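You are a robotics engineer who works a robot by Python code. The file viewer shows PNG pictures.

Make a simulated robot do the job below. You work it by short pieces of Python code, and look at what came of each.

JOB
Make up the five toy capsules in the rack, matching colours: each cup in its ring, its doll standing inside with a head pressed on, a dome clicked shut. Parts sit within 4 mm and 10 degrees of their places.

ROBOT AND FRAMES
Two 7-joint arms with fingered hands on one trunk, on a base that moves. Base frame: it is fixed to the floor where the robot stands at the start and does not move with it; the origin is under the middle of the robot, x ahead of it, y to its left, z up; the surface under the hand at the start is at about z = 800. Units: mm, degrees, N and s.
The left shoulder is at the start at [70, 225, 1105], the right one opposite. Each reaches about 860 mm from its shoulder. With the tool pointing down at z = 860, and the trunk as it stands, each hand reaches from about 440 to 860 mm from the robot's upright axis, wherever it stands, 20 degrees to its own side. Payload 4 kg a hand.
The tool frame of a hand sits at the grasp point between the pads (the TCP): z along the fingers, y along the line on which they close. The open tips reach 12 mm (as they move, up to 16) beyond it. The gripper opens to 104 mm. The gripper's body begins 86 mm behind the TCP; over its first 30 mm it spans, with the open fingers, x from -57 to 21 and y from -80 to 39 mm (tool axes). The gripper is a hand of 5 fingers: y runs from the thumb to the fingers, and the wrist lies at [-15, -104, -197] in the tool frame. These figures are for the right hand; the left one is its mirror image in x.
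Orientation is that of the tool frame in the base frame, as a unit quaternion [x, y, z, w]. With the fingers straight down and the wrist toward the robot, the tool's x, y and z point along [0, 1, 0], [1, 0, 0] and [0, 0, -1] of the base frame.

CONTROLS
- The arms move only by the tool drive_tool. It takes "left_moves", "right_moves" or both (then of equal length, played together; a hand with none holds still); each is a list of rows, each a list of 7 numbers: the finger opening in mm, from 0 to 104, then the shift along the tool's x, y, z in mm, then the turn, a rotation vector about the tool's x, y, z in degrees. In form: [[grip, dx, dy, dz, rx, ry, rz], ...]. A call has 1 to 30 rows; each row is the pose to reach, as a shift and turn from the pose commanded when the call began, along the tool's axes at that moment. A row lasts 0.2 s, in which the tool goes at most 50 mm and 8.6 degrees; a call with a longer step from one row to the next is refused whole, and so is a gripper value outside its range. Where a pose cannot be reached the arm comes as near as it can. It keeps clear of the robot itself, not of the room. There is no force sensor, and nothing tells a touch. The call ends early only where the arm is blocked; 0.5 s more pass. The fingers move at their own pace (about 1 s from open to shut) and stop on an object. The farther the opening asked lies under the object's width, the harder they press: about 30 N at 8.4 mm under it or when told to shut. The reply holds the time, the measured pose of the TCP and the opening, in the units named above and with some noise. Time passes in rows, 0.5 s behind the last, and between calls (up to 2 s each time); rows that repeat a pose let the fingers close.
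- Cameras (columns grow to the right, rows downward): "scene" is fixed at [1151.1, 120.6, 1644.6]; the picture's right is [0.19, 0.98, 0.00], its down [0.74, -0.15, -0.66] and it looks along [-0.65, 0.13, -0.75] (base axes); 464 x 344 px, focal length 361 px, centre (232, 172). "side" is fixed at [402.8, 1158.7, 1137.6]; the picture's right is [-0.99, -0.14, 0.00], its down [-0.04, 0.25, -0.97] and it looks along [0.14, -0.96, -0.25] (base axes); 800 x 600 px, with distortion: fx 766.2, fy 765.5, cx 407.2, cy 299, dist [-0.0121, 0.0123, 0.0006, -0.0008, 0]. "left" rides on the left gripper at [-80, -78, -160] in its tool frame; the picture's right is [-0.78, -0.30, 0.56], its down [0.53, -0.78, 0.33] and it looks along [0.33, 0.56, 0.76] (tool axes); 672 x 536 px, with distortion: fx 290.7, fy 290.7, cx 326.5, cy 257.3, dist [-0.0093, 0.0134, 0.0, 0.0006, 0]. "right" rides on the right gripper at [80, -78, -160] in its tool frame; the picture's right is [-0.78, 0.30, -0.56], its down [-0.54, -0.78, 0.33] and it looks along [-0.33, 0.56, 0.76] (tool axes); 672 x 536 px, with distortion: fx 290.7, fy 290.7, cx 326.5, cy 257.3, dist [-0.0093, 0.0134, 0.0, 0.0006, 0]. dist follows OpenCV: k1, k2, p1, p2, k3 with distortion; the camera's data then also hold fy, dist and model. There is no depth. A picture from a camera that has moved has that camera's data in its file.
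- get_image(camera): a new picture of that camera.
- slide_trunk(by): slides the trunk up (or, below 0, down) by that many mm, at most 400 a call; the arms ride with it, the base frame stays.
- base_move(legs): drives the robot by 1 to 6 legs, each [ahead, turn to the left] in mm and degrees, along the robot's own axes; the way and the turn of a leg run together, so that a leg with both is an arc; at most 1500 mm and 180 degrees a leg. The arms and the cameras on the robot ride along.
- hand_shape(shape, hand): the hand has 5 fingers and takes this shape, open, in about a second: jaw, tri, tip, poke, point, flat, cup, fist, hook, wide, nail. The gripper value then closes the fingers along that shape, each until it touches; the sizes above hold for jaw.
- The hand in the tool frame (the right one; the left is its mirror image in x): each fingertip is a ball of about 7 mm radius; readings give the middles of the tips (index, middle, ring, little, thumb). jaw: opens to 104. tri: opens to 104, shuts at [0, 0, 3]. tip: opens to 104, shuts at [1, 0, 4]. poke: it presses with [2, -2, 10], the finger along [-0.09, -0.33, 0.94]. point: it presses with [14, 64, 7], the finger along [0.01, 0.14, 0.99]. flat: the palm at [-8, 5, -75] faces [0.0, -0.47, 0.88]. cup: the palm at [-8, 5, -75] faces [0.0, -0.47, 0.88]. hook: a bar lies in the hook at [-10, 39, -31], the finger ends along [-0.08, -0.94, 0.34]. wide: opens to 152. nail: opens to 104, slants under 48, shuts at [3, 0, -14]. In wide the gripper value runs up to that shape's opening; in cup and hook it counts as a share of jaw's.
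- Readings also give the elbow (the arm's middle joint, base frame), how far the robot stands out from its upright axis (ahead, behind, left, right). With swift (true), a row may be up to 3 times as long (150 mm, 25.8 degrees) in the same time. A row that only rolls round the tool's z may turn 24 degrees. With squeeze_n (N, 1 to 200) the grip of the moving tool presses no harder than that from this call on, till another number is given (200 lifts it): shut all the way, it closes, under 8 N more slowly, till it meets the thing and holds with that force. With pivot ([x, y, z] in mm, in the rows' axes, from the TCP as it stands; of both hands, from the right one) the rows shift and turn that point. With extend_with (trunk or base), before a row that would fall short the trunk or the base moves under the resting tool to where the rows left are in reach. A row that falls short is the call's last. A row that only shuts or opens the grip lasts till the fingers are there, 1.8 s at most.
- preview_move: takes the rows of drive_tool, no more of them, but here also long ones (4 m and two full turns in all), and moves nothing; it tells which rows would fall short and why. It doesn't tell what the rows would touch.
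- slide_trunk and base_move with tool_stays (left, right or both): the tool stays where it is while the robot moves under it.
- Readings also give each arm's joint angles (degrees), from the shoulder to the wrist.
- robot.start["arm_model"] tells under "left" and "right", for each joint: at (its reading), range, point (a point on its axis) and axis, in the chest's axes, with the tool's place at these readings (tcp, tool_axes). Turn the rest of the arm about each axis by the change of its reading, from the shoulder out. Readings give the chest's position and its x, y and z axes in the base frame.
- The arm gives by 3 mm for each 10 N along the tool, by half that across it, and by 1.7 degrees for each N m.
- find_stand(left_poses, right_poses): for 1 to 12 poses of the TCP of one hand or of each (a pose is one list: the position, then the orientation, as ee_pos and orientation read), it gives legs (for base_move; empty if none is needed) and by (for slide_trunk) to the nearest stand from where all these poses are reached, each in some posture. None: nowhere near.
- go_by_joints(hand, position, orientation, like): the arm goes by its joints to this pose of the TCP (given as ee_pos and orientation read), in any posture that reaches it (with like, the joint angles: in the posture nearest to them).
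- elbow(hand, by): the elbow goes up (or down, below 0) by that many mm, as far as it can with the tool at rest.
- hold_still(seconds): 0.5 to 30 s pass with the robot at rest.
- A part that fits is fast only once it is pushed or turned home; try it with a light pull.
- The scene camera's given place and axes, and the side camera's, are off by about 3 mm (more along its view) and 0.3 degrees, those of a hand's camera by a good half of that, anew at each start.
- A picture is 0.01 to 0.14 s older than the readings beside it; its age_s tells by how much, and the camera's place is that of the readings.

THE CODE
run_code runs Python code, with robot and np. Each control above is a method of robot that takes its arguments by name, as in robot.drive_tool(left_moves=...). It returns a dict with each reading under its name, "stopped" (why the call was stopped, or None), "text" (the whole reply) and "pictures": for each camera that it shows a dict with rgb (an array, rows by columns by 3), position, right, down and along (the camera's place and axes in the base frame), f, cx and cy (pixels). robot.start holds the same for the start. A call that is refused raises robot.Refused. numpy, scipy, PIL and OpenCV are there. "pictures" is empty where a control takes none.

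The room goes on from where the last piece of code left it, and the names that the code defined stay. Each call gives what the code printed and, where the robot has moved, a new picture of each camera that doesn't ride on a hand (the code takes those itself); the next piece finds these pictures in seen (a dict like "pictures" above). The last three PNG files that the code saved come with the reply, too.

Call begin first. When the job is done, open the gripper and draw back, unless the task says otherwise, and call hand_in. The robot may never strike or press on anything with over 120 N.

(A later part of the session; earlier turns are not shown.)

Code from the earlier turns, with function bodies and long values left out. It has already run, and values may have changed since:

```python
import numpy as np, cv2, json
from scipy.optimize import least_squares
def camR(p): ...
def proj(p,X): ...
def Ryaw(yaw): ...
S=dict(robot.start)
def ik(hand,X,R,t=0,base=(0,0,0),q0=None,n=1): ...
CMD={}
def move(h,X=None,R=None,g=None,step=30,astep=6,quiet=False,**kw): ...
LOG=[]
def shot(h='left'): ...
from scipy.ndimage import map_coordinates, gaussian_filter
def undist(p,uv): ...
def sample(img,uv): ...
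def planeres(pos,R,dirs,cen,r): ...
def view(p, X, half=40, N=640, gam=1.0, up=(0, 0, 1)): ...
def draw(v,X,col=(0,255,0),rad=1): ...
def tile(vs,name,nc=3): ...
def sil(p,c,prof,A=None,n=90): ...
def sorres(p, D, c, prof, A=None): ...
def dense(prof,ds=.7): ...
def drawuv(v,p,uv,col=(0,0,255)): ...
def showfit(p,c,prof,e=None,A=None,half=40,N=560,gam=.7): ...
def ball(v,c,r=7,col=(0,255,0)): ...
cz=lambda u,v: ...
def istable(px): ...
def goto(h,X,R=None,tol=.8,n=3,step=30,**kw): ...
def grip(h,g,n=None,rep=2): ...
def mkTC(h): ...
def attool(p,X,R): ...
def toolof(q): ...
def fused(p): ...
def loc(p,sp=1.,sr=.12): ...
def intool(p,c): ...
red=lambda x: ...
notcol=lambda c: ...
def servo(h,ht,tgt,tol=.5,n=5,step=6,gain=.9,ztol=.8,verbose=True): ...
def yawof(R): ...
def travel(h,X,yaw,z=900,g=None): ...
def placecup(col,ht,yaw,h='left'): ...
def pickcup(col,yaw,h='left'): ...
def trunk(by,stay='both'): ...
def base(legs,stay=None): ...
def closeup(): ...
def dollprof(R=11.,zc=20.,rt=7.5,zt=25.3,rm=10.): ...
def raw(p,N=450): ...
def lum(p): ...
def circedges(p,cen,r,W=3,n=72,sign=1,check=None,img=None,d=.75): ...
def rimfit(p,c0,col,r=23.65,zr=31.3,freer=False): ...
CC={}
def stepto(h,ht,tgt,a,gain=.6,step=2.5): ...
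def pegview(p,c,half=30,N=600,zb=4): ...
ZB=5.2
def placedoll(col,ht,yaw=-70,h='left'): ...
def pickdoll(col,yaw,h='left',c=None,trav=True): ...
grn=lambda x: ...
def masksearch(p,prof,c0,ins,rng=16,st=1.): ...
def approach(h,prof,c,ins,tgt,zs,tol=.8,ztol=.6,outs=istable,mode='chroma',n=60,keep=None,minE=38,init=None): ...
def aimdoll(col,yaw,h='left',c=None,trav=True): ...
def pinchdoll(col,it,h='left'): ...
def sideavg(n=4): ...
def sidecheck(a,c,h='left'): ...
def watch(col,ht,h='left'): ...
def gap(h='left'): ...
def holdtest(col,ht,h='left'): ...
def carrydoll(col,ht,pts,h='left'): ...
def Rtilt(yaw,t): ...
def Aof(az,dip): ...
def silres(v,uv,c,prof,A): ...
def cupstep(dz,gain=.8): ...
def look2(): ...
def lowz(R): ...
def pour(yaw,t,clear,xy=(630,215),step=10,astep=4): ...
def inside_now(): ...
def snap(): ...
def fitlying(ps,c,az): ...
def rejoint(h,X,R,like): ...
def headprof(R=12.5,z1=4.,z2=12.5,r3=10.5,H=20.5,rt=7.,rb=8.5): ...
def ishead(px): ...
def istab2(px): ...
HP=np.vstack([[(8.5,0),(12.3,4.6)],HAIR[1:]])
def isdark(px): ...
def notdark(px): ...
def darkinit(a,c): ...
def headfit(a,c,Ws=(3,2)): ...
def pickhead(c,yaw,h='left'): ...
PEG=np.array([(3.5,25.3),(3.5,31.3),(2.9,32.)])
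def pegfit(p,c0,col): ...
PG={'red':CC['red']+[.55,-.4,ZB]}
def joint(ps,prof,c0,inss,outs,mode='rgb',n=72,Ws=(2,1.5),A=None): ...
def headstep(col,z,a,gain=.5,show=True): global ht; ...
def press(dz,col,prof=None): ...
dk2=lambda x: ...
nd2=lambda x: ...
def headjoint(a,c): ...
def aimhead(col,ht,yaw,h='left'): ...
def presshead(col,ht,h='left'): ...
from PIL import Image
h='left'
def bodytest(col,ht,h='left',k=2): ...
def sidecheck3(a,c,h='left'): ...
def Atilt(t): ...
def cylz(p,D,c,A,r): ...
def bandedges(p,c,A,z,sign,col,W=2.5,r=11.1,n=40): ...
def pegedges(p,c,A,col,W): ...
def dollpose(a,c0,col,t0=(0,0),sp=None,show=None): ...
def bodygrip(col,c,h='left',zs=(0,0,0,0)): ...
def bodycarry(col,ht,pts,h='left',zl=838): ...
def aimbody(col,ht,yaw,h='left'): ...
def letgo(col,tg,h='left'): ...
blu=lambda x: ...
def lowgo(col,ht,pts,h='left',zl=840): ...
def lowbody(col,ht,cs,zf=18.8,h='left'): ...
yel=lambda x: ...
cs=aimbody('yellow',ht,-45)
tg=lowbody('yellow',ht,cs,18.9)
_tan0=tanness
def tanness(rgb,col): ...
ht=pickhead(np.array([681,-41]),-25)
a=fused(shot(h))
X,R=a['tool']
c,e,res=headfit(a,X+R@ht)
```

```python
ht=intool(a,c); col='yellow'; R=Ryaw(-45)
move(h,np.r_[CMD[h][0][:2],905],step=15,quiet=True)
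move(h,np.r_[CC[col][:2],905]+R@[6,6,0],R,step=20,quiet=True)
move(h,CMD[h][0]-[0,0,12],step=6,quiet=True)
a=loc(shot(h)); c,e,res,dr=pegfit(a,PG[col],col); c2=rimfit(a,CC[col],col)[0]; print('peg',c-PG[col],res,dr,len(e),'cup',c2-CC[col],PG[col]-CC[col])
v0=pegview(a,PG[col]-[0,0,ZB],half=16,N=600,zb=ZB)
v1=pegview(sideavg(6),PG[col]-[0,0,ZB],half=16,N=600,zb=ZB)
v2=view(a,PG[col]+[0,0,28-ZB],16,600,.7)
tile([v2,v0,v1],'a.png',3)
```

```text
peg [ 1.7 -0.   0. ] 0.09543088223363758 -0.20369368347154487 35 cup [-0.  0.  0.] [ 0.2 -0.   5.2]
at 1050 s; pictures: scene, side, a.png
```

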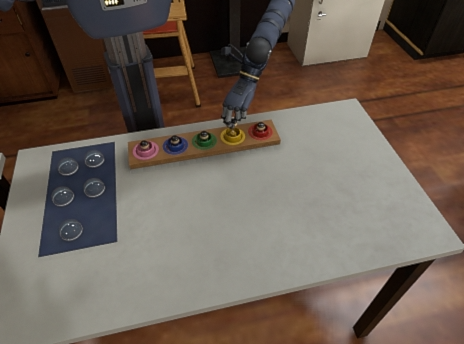

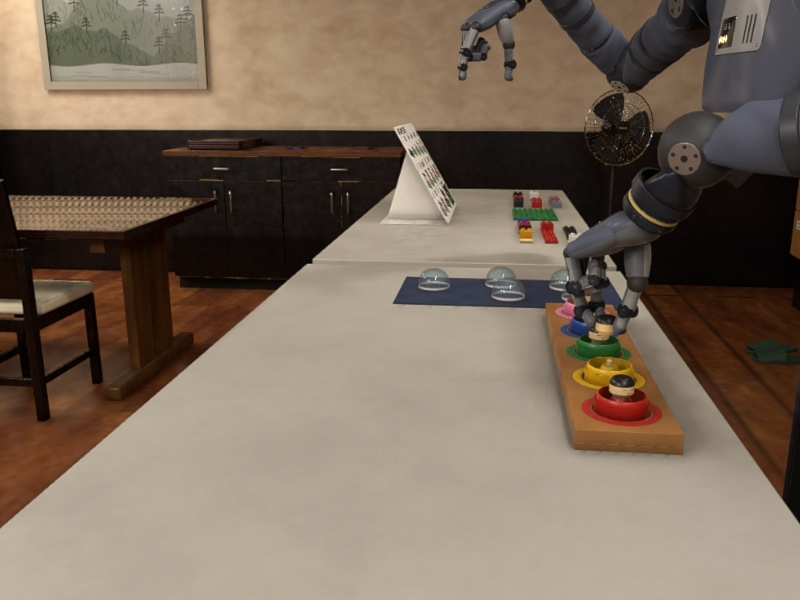

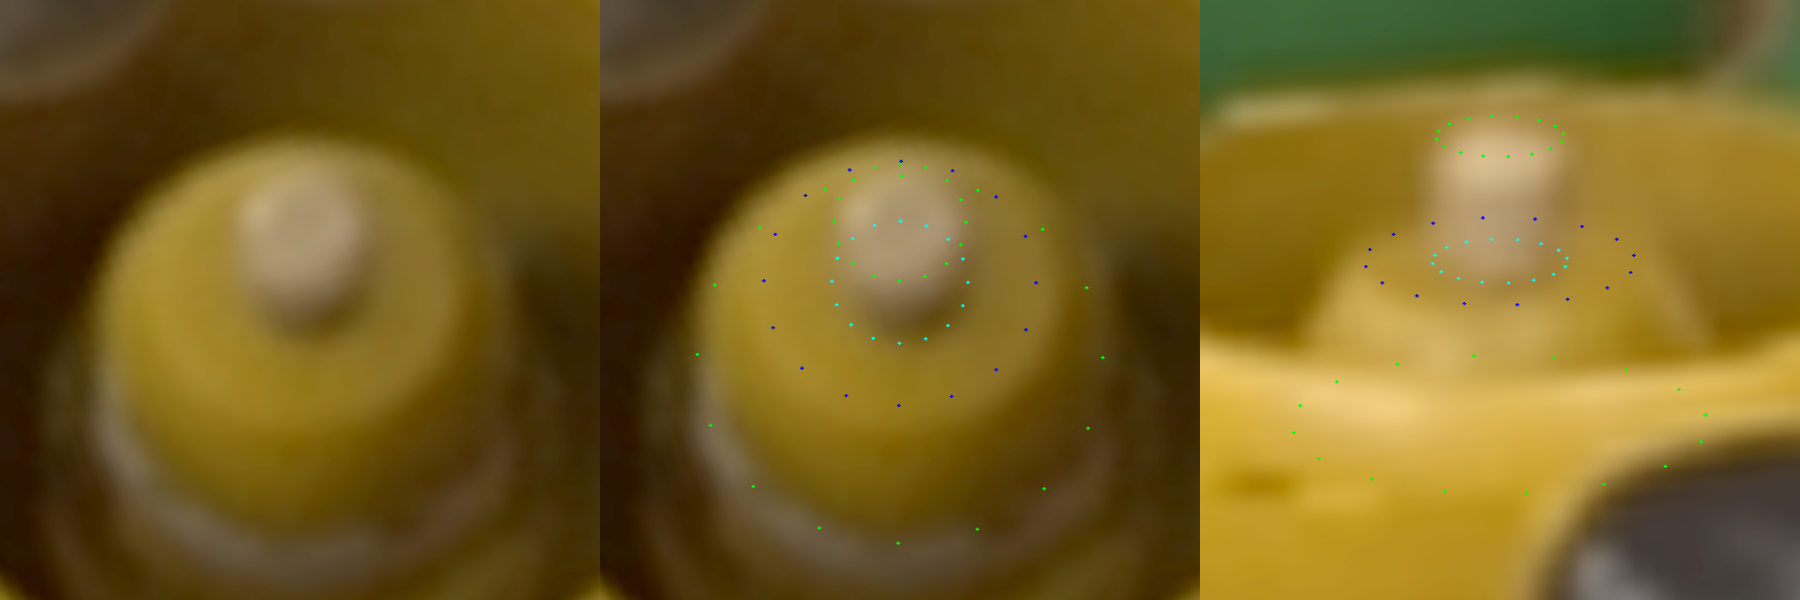

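```python
PG[col]=PG[col]+[.2,0,0]
move(h,PG[col]+[0,0,44]-R@ht,step=8,quiet=True)
a=servo(h,ht,PG[col]+[0,0,38],tol=.8,ztol=1,n=3,gain=.7); X,Rm=a['tool']
c1,e,res=headfit(a,X+Rm@ht); c3,EE,sp=headjoint(a,c1); h1,h3=intool(a,c1),intool(a,c3); print('in tool',h1,h3,[len(e) for e in EE])
v1=showfit(a,c3,HP,EE[0],half=30,N=600); v2=showfit(sp,c3,HP,EE[1],half=30,N=600)
q,_,_=sil(v2,PG[col],PEG,None,60); cv2.polylines(v2['rgb'],[np.round(q*16).astype(np.int32)],True,(0,255,255),1,cv2.LINE_AA,4)
tile([v1,v2],'b.png',2)
```

```text
servo 0 err [-2.8  0.4  4.7] corr [-0.7  0.7 -0.3]
  servo 1 err [-0.5 -0.1  0.3] corr [-0.3  0.5  0.1]
in tool [-1.8  0.1 13.7] [-1.7  0.1 14. ] [37, 24]
at 1051 s; pictures: scene, side, b.png
```

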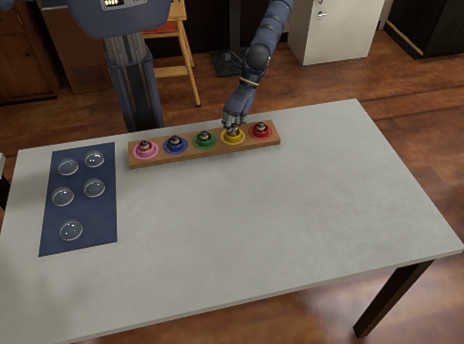

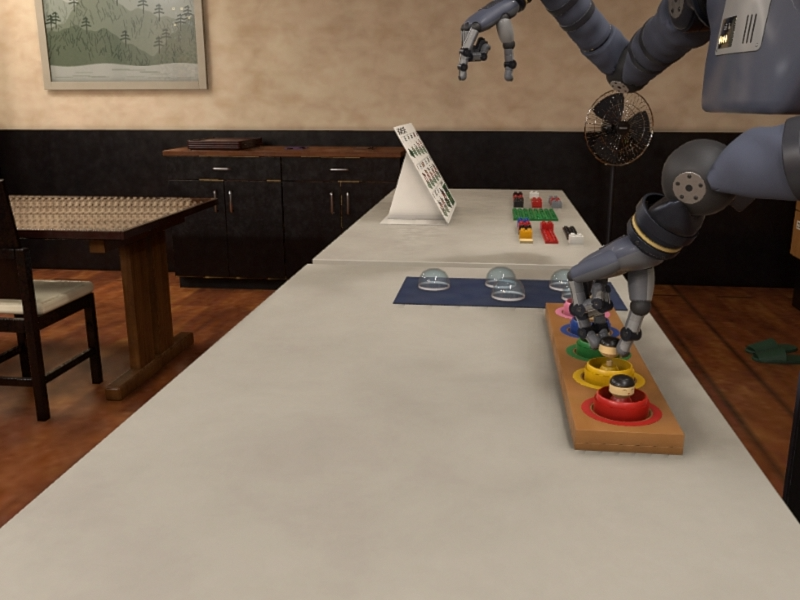

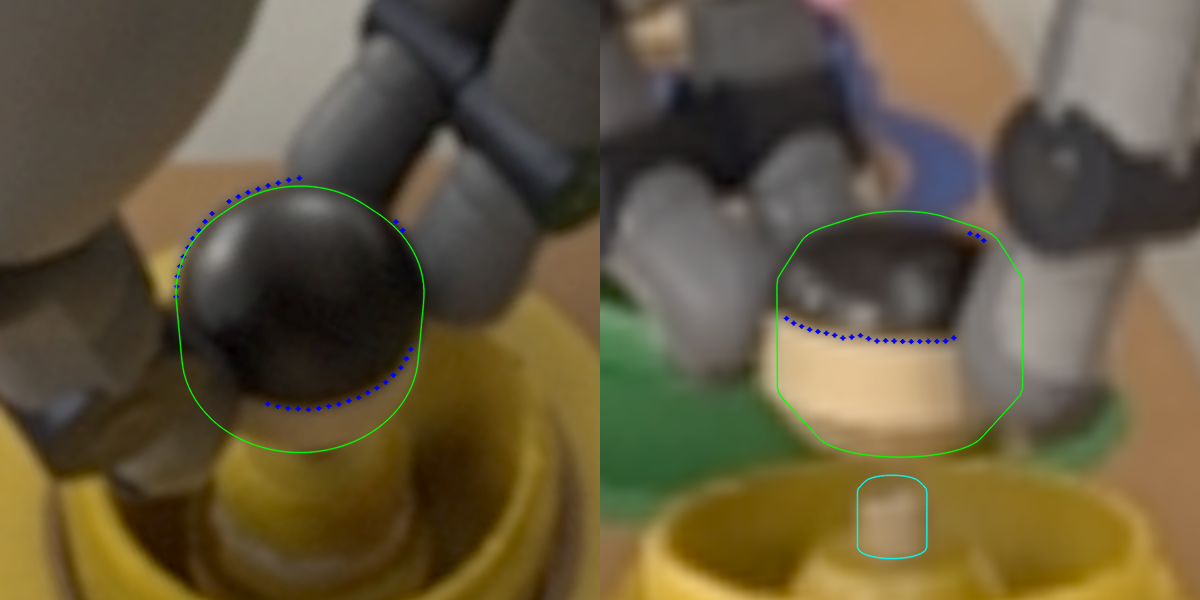

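```python
presshead('yellow',np.array([-1.4,.65,13.8]))
```

```text
aim [ 0.2  0.2 33.5]
  lag -1.0 tool-based [ 0.8  0.1 32. ] seen [ 0.7 -0.1 31.9] gap 33.2
  lag -1.6 tool-based [ 0.7 -0.3 29.9] seen [ 0.6 -0.2 29.8] gap 33.2
grip 0 w 18.4 tips [[-9.3, 16.5, 4.6], [9.4, 15.8, 2.9], [0.5, -15.6, 3.4]] [296.5, 292.4, 857.4]
  lag -1.5 tool-based [ 0.7 -0.4 28.3] seen [ 0.9 -0.8 28.9] gap 32.1
  lag -2.4 tool-based [ 0.9 -0.7 27.7] seen [ 1.2 -1.4 28.2] gap 32.1
  lag -3.4 tool-based [ 1.  -0.4 27.2] seen [ 1.4 -1.  27.6] gap 32.1
  lag -4.1 tool-based [ 1.  -0.9 26.4] seen [ 1.4 -1.6 27. ] gap 32.1
  lag -3.5 tool-based [ 1.1 -0.9 24.3] seen [ 1.6 -1.6 24.6] gap 32.1
  lag -4.9 tool-based [ 0.8 -0.7 24.2] seen [ 1.4 -1.4 24.5] gap 32.1
  lag -5.7 tool-based [ 1.  -1.2 23.5] seen [ 1.4 -1.3 24.6] gap 30.4
  lag -0.2 tool-based [ 0.8 -0.3 28.7] seen [ 1.6 -0.6 28.8] gap 31.5
  lag -0.1 tool-based [ 0.8 -0.3 24.5] seen [ 1.4 -1.2 25.3] gap 31.5
grip 0 w 18.2 tips [[-8.8, 15.9, 3.2], [8.8, 16.2, 3.5], [-0.2, -17.5, 2.8]] [297.0, 292.8, 853.3]
grip 32 w 31.1 tips [[-8.9, 21.9, 3.5], [7.9, 23.0, 3.8], [0.1, -23.8, 3.5]] [297.1, 292.7, 852.8]
grip 50 w 47.6 tips [[-8.8, 31.6, 3.7], [8.4, 32.6, 4.4], [1.1, -33.3, 3.6]] [297.3, 292.1, 886.6]
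final [ 0.7 -0.1 24.8] [ 1.1 -0.1 30. ]
at 1068 s; pictures: scene, side, a.png
```

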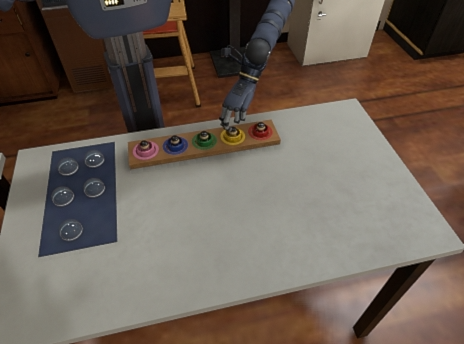

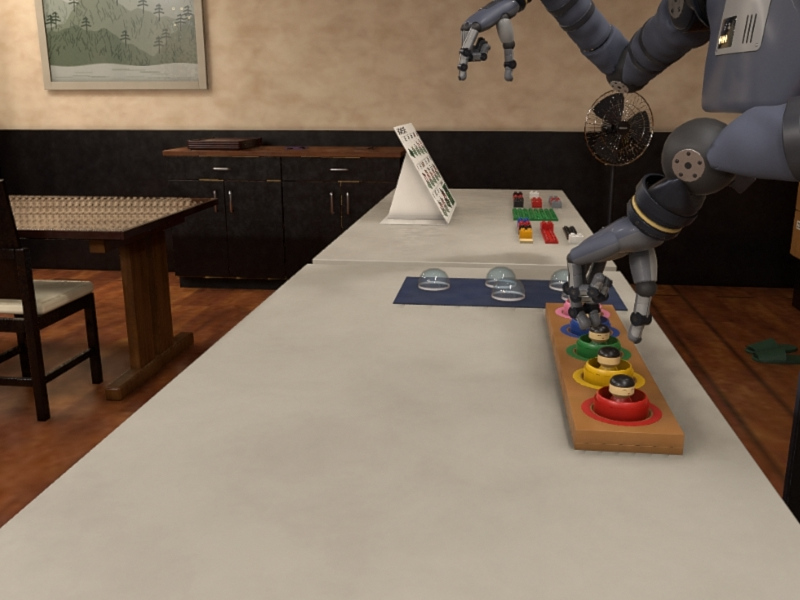

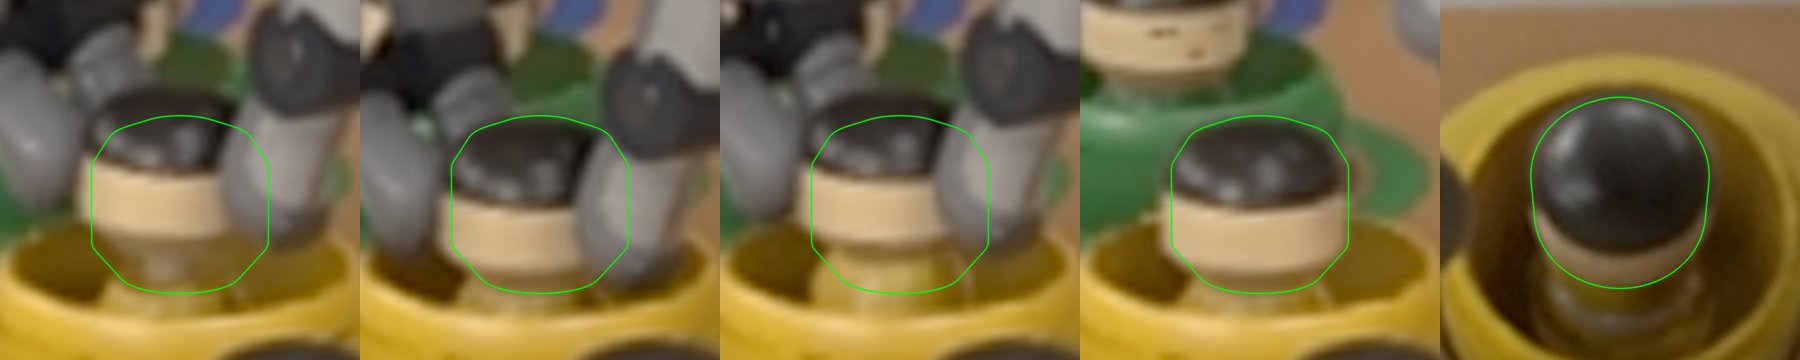

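```python
DM=[np.array(x,float)+[3,-2] for x in [(295,-157),(313,-235),(415,-151),(430,-239),(552,-205)]]
for hd in (-20,-35,-45):
  print('heading',hd)
  for X in DM:
    out=[]
    for yw in (-45,-60,-75):
        q,er,mg,el=ik('left',np.r_[X,815],Ryaw(yw),t=195,base=(0,0,hd),q0=[20,20,-30,90,45,-60,-10]); out.append((yw,np.round(q).astype(int).tolist(),round(float(er),1),round(mg)))
    print(' ',X,out)
```

```text
heading -20
  [ 298. -159.] [(-45, [4, 13, -61, 110, -13, -71, 40], 0.0, 34), (-60, [6, 16, -59, 111, -1, -65, 24], 0.0, 33), (-75, [9, 18, -57, 110, 14, -61, 6], 0.0, 34)]
  [ 316. -237.] [(-45, [15, 3, -65, 96, -10, -71, 44], 0.0, 26), (-60, [20, 8, -68, 97, 3, -65, 32], 0.0, 31), (-75, [20, 9, -64, 96, 15, -60, 11], 0.0, 32)]
  [ 418. -153.] [(-45, [15, 16, -52, 101, 4, -65, 32], 0.0, 39), (-60, [16, 18, -50, 99, 17, -60, 12], 0.0, 41), (-75, [20, 20, -51, 97, 32, -57, -6], 0.0, 43)]
  [ 433. -241.] [(-45, [34, 8, -69, 84, 8, -62, 46], 0.0, 31), (-60, [31, 9, -62, 83, 18, -56, 22], 0.0, 32), (-75, [35, 11, -65, 80, 34, -51, 3], 0.0, 34)]
  [ 555. -207.] [(-45, [40, 11, -60, 70, 22, -51, 29], 0.0, 34), (-60, [42, 12, -61, 67, 38, -46, 6], 0.0, 35), (-75, [44, 12, -59, 61, 55, -47, -21], 0.0, 35)]
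heading -35
  [ 298. -159.] [(-45, [-3, 22, -53, 118, -17, -73, 49], 0.0, 26), (-60, [3, 29, -58, 119, -6, -66, 41], 0.0, 25), (-75, [6, 33, -58, 118, 7, -59, 26], 0.0, 26)]
  [ 316. -237.] [(-45, [8, 12, -56, 106, -14, -75, 49], 0.0, 35), (-60, [10, 17, -55, 107, -3, -67, 36], 0.0, 37), (-75, [11, 19, -53, 106, 10, -62, 17], 0.0, 38)]
  [ 418. -153.] [(-45, [10, 32, -49, 111, 2, -65, 48], 0.0, 33), (-60, [11, 35, -48, 110, 14, -57, 31], 0.0, 34), (-75, [10, 35, -43, 108, 29, -53, 6], 0.0, 36)]
  [ 433. -241.] [(-45, [15, 15, -44, 97, -1, -67, 38], 0.0, 38), (-60, [18, 20, -45, 96, 12, -60, 23], 0.0, 43), (-75, [18, 20, -43, 94, 26, -57, 1], 0.0, 43)]
  [ 555. -207.] [(-45, [23, 22, -37, 85, 15, -58, 26], 0.0, 45), (-60, [24, 24, -36, 83, 30, -54, 5], 0.0, 47), (-75, [27, 25, -37, 79, 45, -53, -17], 0.0, 48)]
heading -45
  [ 298. -159.] [(-45, [-9, 28, -49, 123, -20, -74, 58], 0.0, 21), (-60, [-2, 37, -55, 124, -10, -66, 53], 0.0, 20), (-75, [3, 42, -57, 123, 1, -57, 40], 0.0, 21)]
  [ 316. -237.] [(-45, [2, 18, -49, 112, -16, -76, 53], 0.0, 32), (-60, [7, 26, -54, 113, -5, -69, 46], 0.0, 31), (-75, [9, 30, -53, 113, 7, -61, 31], 0.0, 31)]
  [ 418. -153.] [(-45, [1, 41, -43, 117, -1, -65, 57], 0.0, 27), (-60, [1, 44, -41, 116, 10, -55, 40], 0.0, 28), (-75, [-2, 43, -34, 114, 26, -49, 14], 0.0, 30)]
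  [ 433. -241.] [(-45, [10, 25, -40, 104, 0, -68, 47], 0.0, 40), (-60, [12, 30, -42, 104, 12, -60, 33], 0.0, 40), (-75, [12, 32, -39, 102, 26, -55, 11], 0.0, 42)]
  [ 555. -207.] [(-45, [11, 28, -24, 94, 14, -59, 28], 0.0, 50), (-60, [12, 31, -23, 92, 29, -54, 7], 0.0, 52), (-75, [14, 31, -21, 88, 44, -54, -16], 0.0, 54)]
at 1068 s; pictures: none, as the robot has not moved
```

```python
travel(h,np.array([430,300]),-20,925,g=80)
base([[0,-33]])
travel(h,DM[2],-45,925,g=80)
a0=loc(shot(h))
move(h,np.r_[DM[2],880],step=15,quiet=True)
a1=loc(shot(h)); print(a0['corr'],a1['corr'],np.round(S['left_joint angles']),S['left_elbow'])
Image.fromarray(cv2.resize(a1['rgb'],None,fx=2,fy=2,interpolation=cv2.INTER_CUBIC)).save('a.png')
sp=sideavg(8)
tile([view(a1,np.r_[DM[2],818],42,900,.7),view(sp,np.r_[DM[2],818],42,900,.7)],'b.png',2)
```

```text
[0.3, -0.7, -21.4] [0.8, -0.6, 1299.5]
left [523.6   8.  924.2] -54.25167066826228
right [ 232.8 -500.4 1180.2] -1.5385897073563235
[0. 0. 0. 0. 0. 0.] [0. 0. 0. 0. 0. 0.] [ 19.  19. -52. 112.   8. -76.  34.] [290.7, 229.6, 1002.7]
at 1076 s; pictures: scene, side, a.png, b.png
```

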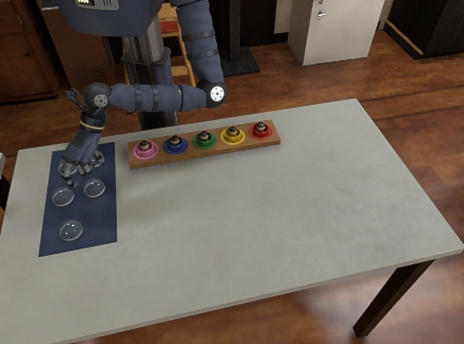

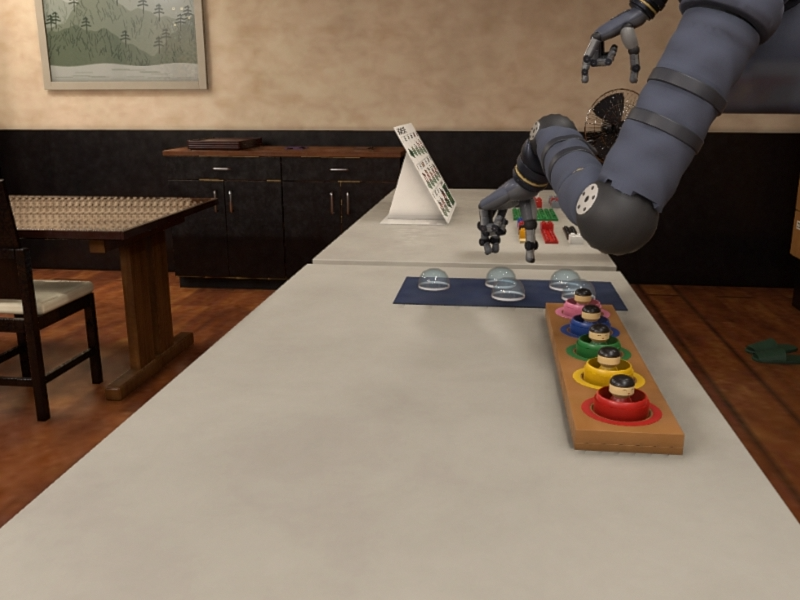

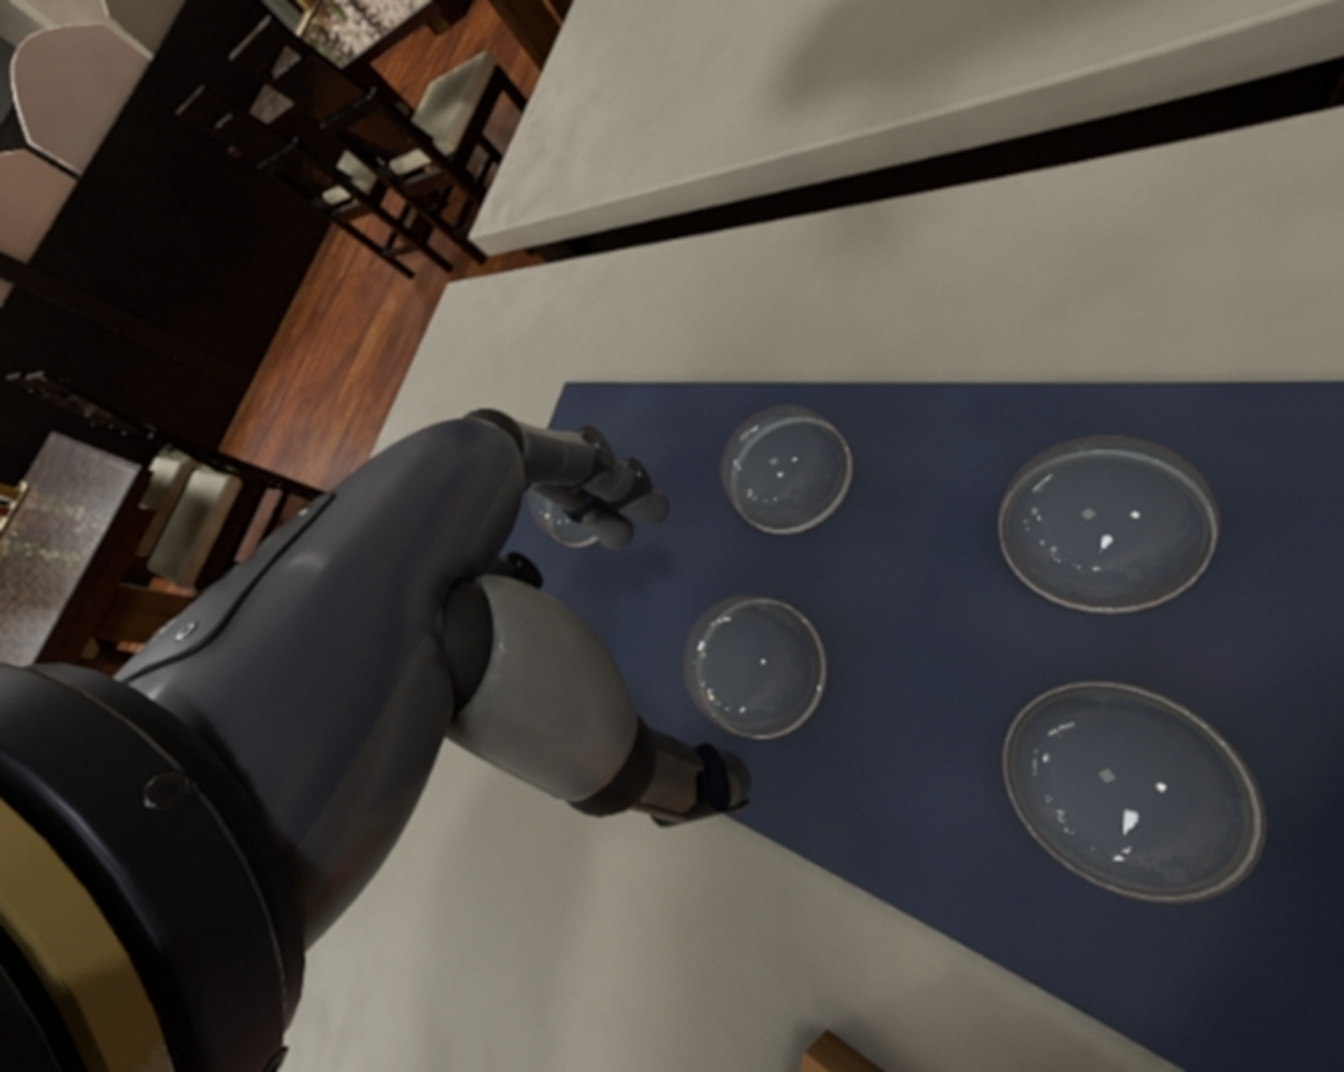

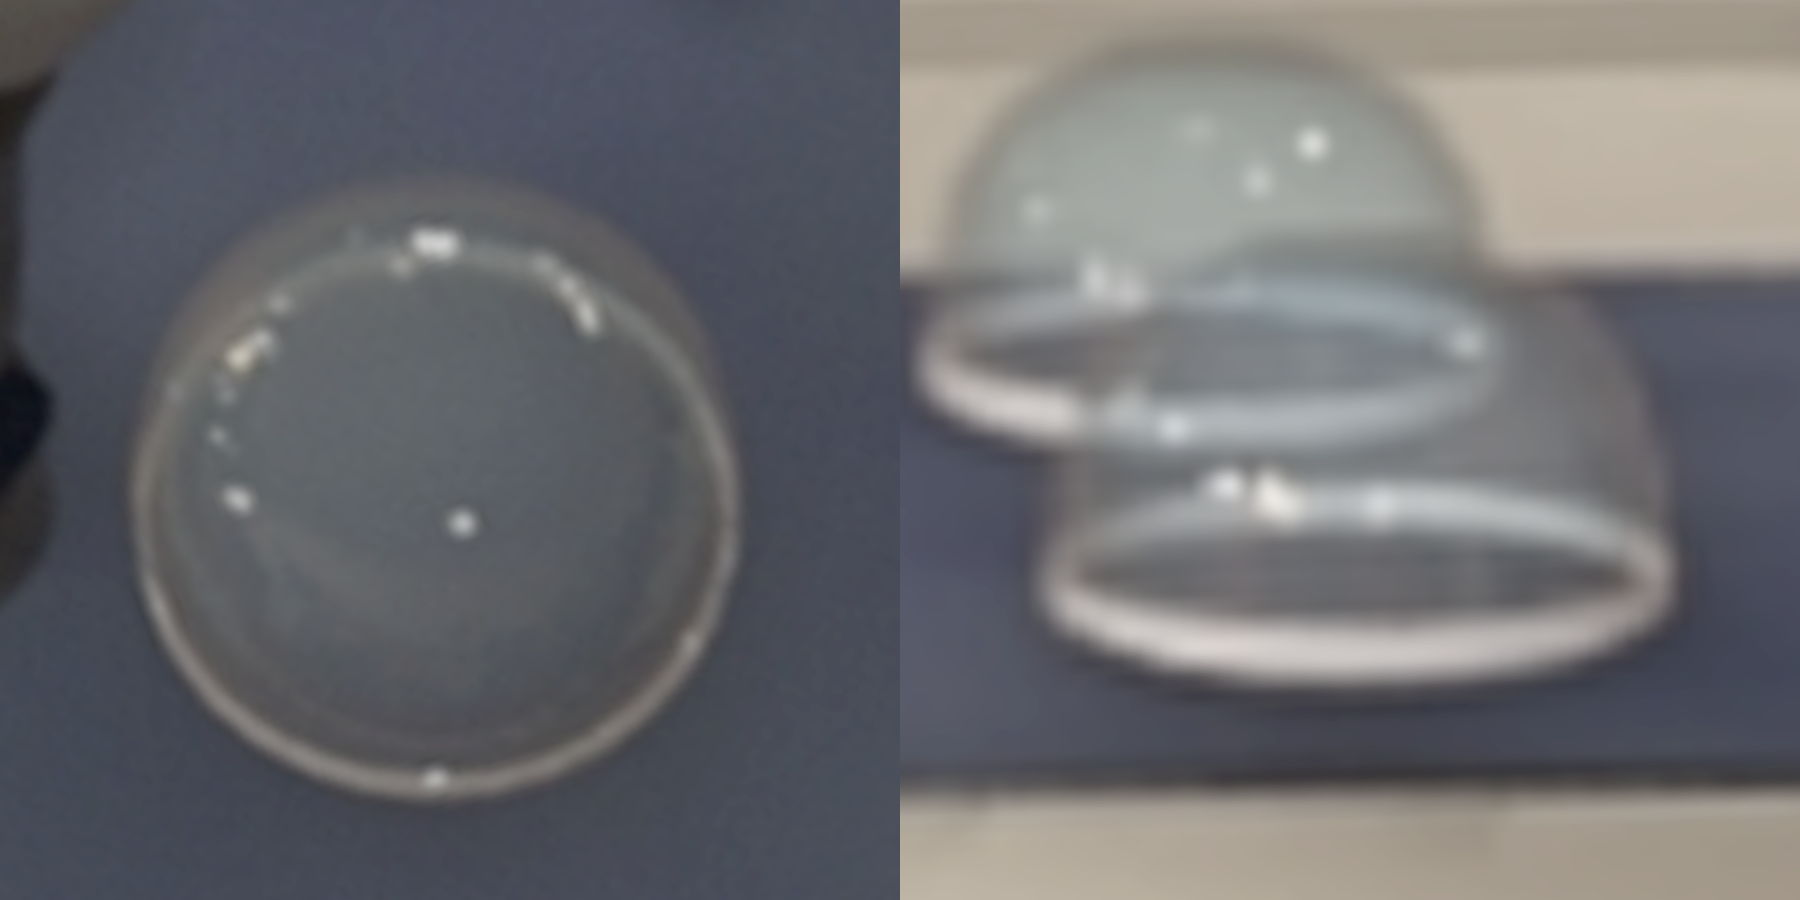

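```python
def ridge(p,cen,r,W=3,n=72,A=None,thr=5,d=1.6):
    img=p['rgb'].astype(float)@np.array([[.5],[.4],[.1]]); th=np.linspace(0,2*np.pi,n,endpoint=False); A=np.eye(3) if A is None else A
    U=np.c_[np.cos(th),np.sin(th),0*th]@A.T; uv=proj(p,cen+r*U); t=np.roll(uv,-1,0)-np.roll(uv,1,0); nn=np.c_[t[:,1],-t[:,0]]; nn/=np.linalg.norm(nn,axis=1)[:,None]
    s=np.arange(-W,W+.01,.125); out=[]; H,Wd=img.shape[:2]
    for u,v in zip(uv,nn):
        if not(8<u[0]<Wd-8 and 8<u[1]<H-8): continue
        f=lambda o:sample(img,u+(s+o)[:,None]*v)[:,0]; m=f(0); l,rr=m-f(-d),m-f(d); g=(l+rr)/2; g2=np.where(np.minimum(l,rr)>.5,g,0); k=np.argmax(g2)
        if k<2 or k>len(g)-3 or g2[k]<thr or m[k]>215: continue
        lo,hi=max(0,k-8),min(len(g),k+9); w=np.clip(g[lo:hi]-.6*g[k],0,None); out.append(u+v*((w*s[lo:hi]).sum()/w.sum()))
    return np.array(out).reshape(-1,2)
def ringfit(ps,c0,r,Ws=(6,3,2),free='xy'):
    x=np.r_[c0,r].astype(float); m={'xy':[0,1],'xyr':[0,1,3],'xyz':[0,1,2],'all':[0,1,2,3]}[free]
    for W in Ws:
        EE=[ridge(p,x[:3],x[3],W) for p in ps]; DD=[undist(p,e) if len(e) else None for p,e in zip(ps,EE)]
        def f(y):
            z=x.copy(); z[m]=y; return np.concatenate([planeres(p['position'],camR(p),D,z[:3],z[3]) for p,D in zip(ps,DD) if D is not None])
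        s=least_squares(f,x[m],loss='cauchy',f_scale=.5 if W>3 else .3,diff_step=1e-6); x[m]=s.x
    return x,EE,np.median(abs(s.fun))
VW=[a0,a1]
for X in ([470,-150,885],[520,-120,885],[380,-100,900]):
    move(h,X,step=20,quiet=True); VW.append(fused(shot(h)))
for i in (0,1,2,3):
    x,EE,res=ringfit(VW[:2]+VW[4:] if i<2 else VW,np.r_[DM[i],804.5],27.3,free='all'); print(i,x.round(2),[len(e) for e in EE],res)
    if i==2:
        vs=[]
        for p,e in zip(VW,EE):
            v=view(p,x[:3]+[0,0,12],38,600,.7); drawuv(v,p,e); vs.append(v)
tile(vs,'a.png',3)
```

```text
0 [ 296.7 -157.   807.    28.5] [72, 72, 72] 0.281047299158644
1 [ 314.7 -235.9  806.7   28.5] [72, 72, 72] 0.2822268575654193
2 [ 417.2 -151.6  807.5   28.4] [68, 69, 72, 72, 69] 0.35494754049122895
3 [ 432.3 -239.8  806.9   28.5] [68, 72, 72, 70, 71] 0.25287924157705627
at 1080 s; pictures: scene, side, a.png
```

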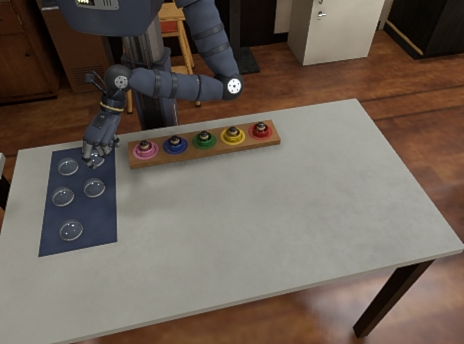

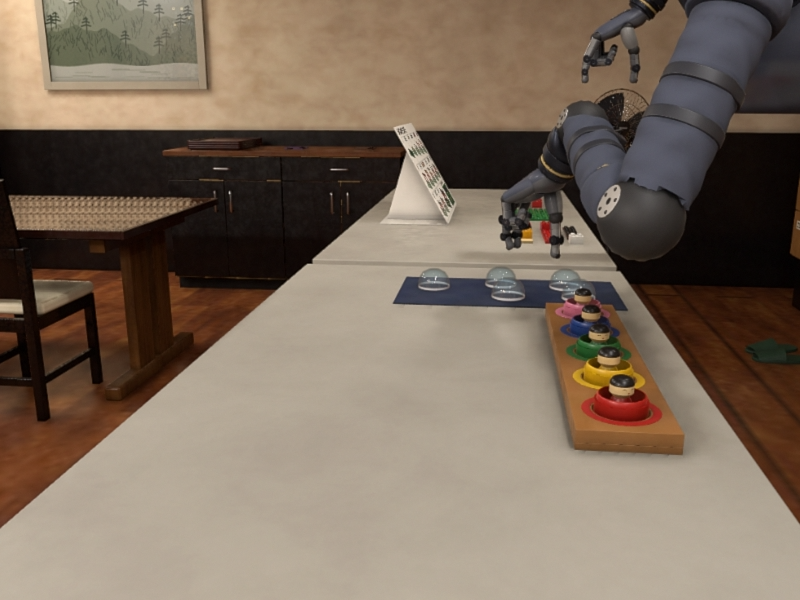

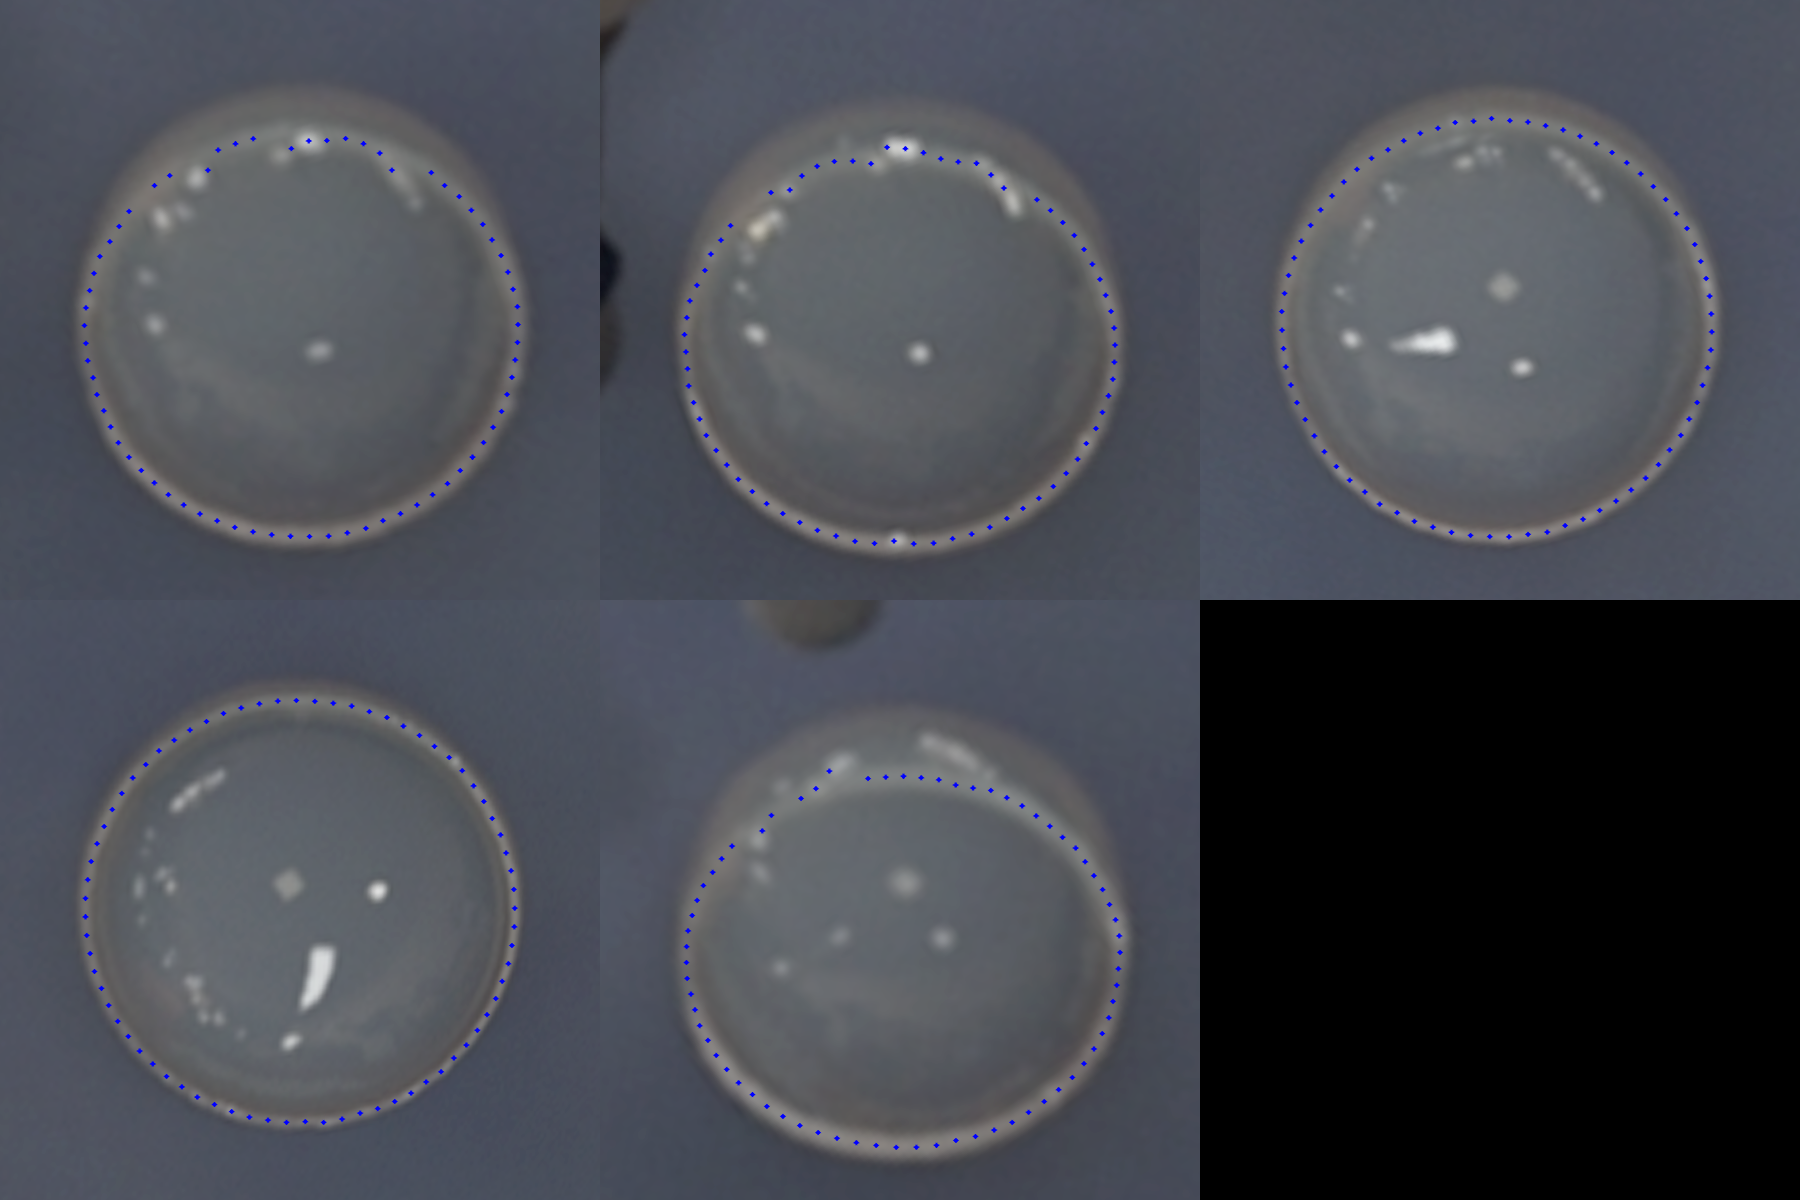

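```python
def domeprof(R=28.5,zc=6.,z0=-2.5,Hs=None):
    Hs=R if Hs is None else Hs
    t=np.radians(np.linspace(0,88,14)); return np.array([[R,z0]]+list(np.c_[R*np.cos(t),zc+Hs*np.sin(t)]))
DR={}
for i in range(4): DR[i]=ringfit(VW[:2]+VW[4:] if i<2 else VW,np.r_[DM[i],807],28.5,free='xy')[0][:3]
DR[4]=ringfit(VW[2:4],np.r_[DM[4],807],28.5,free='xy')[0][:3]; print(DR)
def domeedges(p,c,prof,W=3):
    f=p['rgb'].astype(float); img=(f[...,0:1]-.6*f[...,2:3]); uv,nn,zz=sil(p,c,prof,None,72); s_=np.arange(-W,W+.01,.125); E=[]
    for u,v,z in zip(uv,nn,zz):
        if z<9 or not(10<u[0]<f.shape[1]-10 and 10<u[1]<f.shape[0]-10): continue
        o=sample(f,u+np.array([W+1,W+2])[:,None]*v)
        if not((o[:,2]-o[:,0])>9).all(): continue
        g=(sample(img,u+(s_-.7)[:,None]*v)-sample(img,u+(s_+.7)[:,None]*v))[:,0]; k=np.argmax(g)
        if g[k]<3 or k in(0,len(g)-1): continue
        w=np.clip(g-.6*g[k],0,None); E.append(u+v*(w@s_/w.sum()))
    return np.array(E).reshape(-1,2)
# low views from earlier pictures over the rack
old=[]
for p in LOG[-260:]:
    if p['cam']=='left' and p['ee'][0][0]<330 and p['ee'][0][1]<210 and p['ee'][0][2]>880: old.append(p)
old=[loc(p) for p in old[::3]]; print(len(old))
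x=np.array([28.5,3.,28.5])
for W in (4,2):
    obs=[]
    for p in VW+old:
        for i in range(5):
            try:
                u=proj(p,DR[i])[0]
                if not(40<u[0]<630 and 40<u[1]<500): continue
                xr,EE,res=ringfit([p],DR[i],28.5,Ws=(3,2))
                if len(EE[0])<45 or np.linalg.norm(xr[:3]-DR[i])>5: continue
                E=domeedges(p,xr[:3],domeprof(x[0],x[1],Hs=x[2]),W)
                if len(E)>8: obs.append((p,xr[:3],undist(p,E),E))
            except Exception as ex: pass
    f=lambda x:np.concatenate([sorres(p,D,c,dense(domeprof(x[0],x[1],Hs=x[2]))) for p,c,D,E in obs])
    s=least_squares(f,x,loss='cauchy',f_scale=.4,diff_step=1e-3); x=s.x; print(x,len(obs),np.median(abs(s.fun)))
s=least_squares(lambda y:f([y[0],y[1],y[0]]),x[:2],loss='cauchy',f_scale=.4,diff_step=1e-3); print('sphere',s.x,np.median(abs(s.fun)))
el=[np.degrees(np.arcsin((p['position']-c)[2]/np.linalg.norm(p['position']-c))) for p,c,D,E in obs]; print(np.round(el))
o=np.argsort(el)[:2]; pr=domeprof(x[0],x[1],Hs=x[2])
sp=sideavg(8)
tile([showfit(obs[k][0],obs[k][1],pr,obs[k][3],half=38,N=600) for k in o]+[showfit(sp,DR[4],pr,half=38,N=600)]+[view(obs[k][0],obs[k][1]+[0,0,np.mean(pr[:,1])],38,600,.7) for k in o]+[view(sp,DR[4]+[0,0,np.mean(pr[:,1])],38,600,.7)],'a.png',3)
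```

```text
{0: array([ 296.7, -157.1,  807. ]), 1: array([ 314.7, -235.8,  807. ]), 2: array([ 417.4, -151.7,  807. ]), 3: array([ 432.3, -239.7,  807. ]), 4: array([ 554. , -206.9,  807. ])}
4
[27.1 12.3 20.1] 28 0.31064395750217966
[28.   9.9 23. ] 33 0.20543662082367384
sphere [28.5  6.3] 0.2554296884277674
[87. 74. 69. 62. 87. 71. 65. 57. 77. 64. 50. 82. 63. 55. 76. 61. 59. 50. 40. 29. 25. 27. 52. 42. 42. 35. 30. 31. 25. 40. 35. 29. 26.]
at 1080 s; pictures: a.png
```

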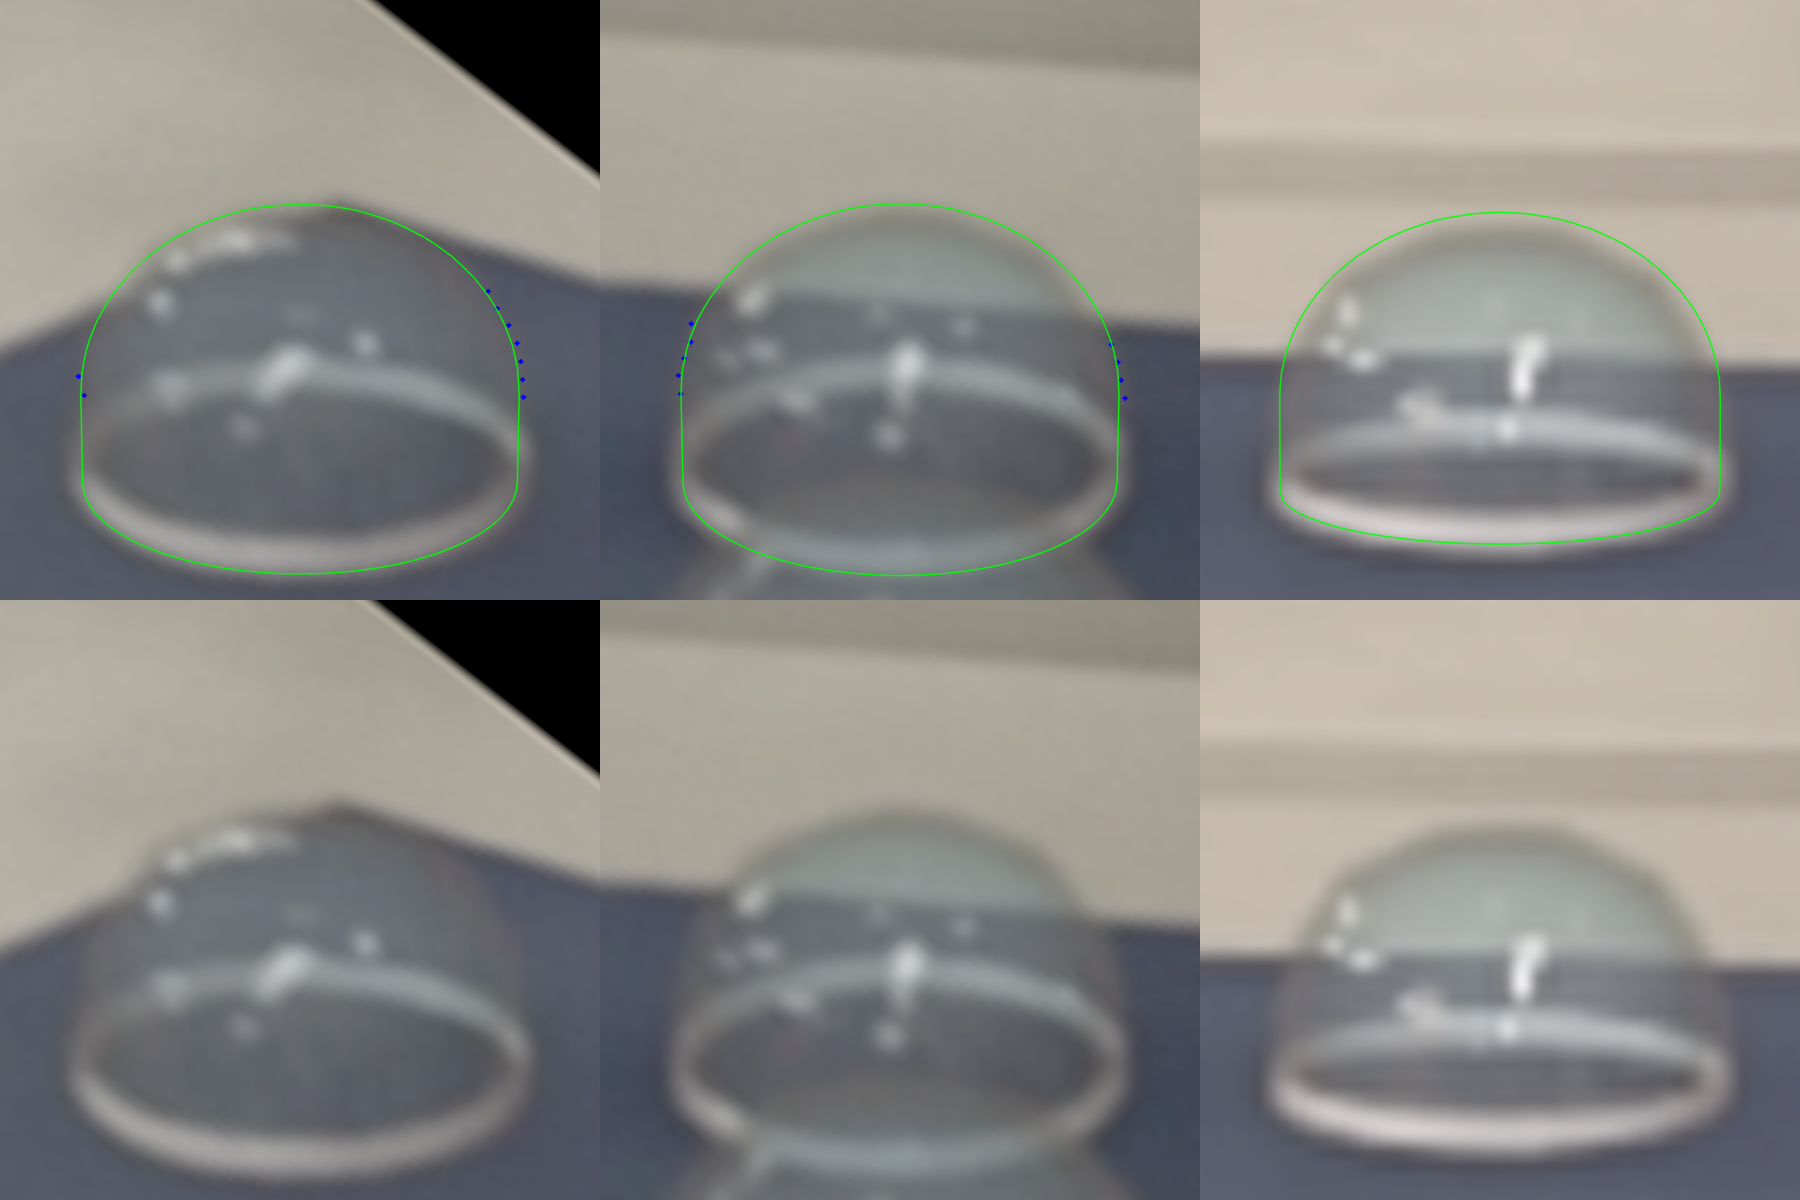

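```python
DPR=domeprof(28.3,7.5,-2.3,24.5); RR=28.5
DG=np.array([-2.1,0.0,8.8])   # ring centre in the tool
def domeview(p,c,e=None,A=None,half=42,N=600,gam=.7):
    v=view(p,c+[0,0,12],half,N,gam)
    if e is not None: drawuv(v,p,e)
    A_=np.eye(3) if A is None else A; th=np.linspace(0,2*np.pi,36,endpoint=False)
    draw(v,c+RR*np.c_[np.cos(th),np.sin(th),0*th]@A_.T,(0,255,0)); return v
def aimdome(i,yaw,h='left',g=74):
    c=DR[i].copy(); R=Ryaw(yaw)
    travel(h,c,yaw,895,g=g); move(h,np.r_[c[:2],862],step=15,quiet=True)
    for dz in (20,6,0,0,0,0,None):
        a=fused(shot(h)); x,EE,res=ringfit([a],c,RR,Ws=(4,2)); c=x[:3]; it=intool(a,c); print('  ',c,it,round(res,2),len(EE[0]))
        assert len(EE[0])>30 and res<.5
        if dz is None or (np.linalg.norm((it-DG)[:2])<.9 and abs(it[2]-DG[2])<.6): break
        d=c-R@DG+[0,0,dz]-a['tool'][0]
        move(h,CMD[h][0]+d*np.array([.8,.8,1 if abs(d[2])>3 else .75]),step=6,quiet=True)
    sp=sideavg(5); v=domeview(sp,c,half=60,N=800); X,Rm=a['tool']
    for k,r in((0,6.5),(1,6.5),(4,7.6)): ball(v,X+Rm@(np.array(S[h+'_fingertips'][k])+[-2.1,-.4,-2.3]),r)
    tile([domeview(a,c,EE[0],half=60,N=800),v],'a.png',2); print('lag',CMD[h][0]-X)
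    return c,it
c,it=aimdome(2,-40)
```

```text
[ 417.4 -151.7  807. ] [ 1.6 -0.  57.6] 0.07 67
   [ 417.4 -151.3  807. ] [-0.5 -0.  29. ] 0.12 69
   [ 417.9 -151.7  807. ] [-2.4 -0.9 14. ] 0.16 69
   [ 417.  -151.5  807. ] [-2.5  0.1  9.2] 0.14 68
lag [ 0.6  0.6 -2.3]
at 1086 s; pictures: scene, side, a.png
```

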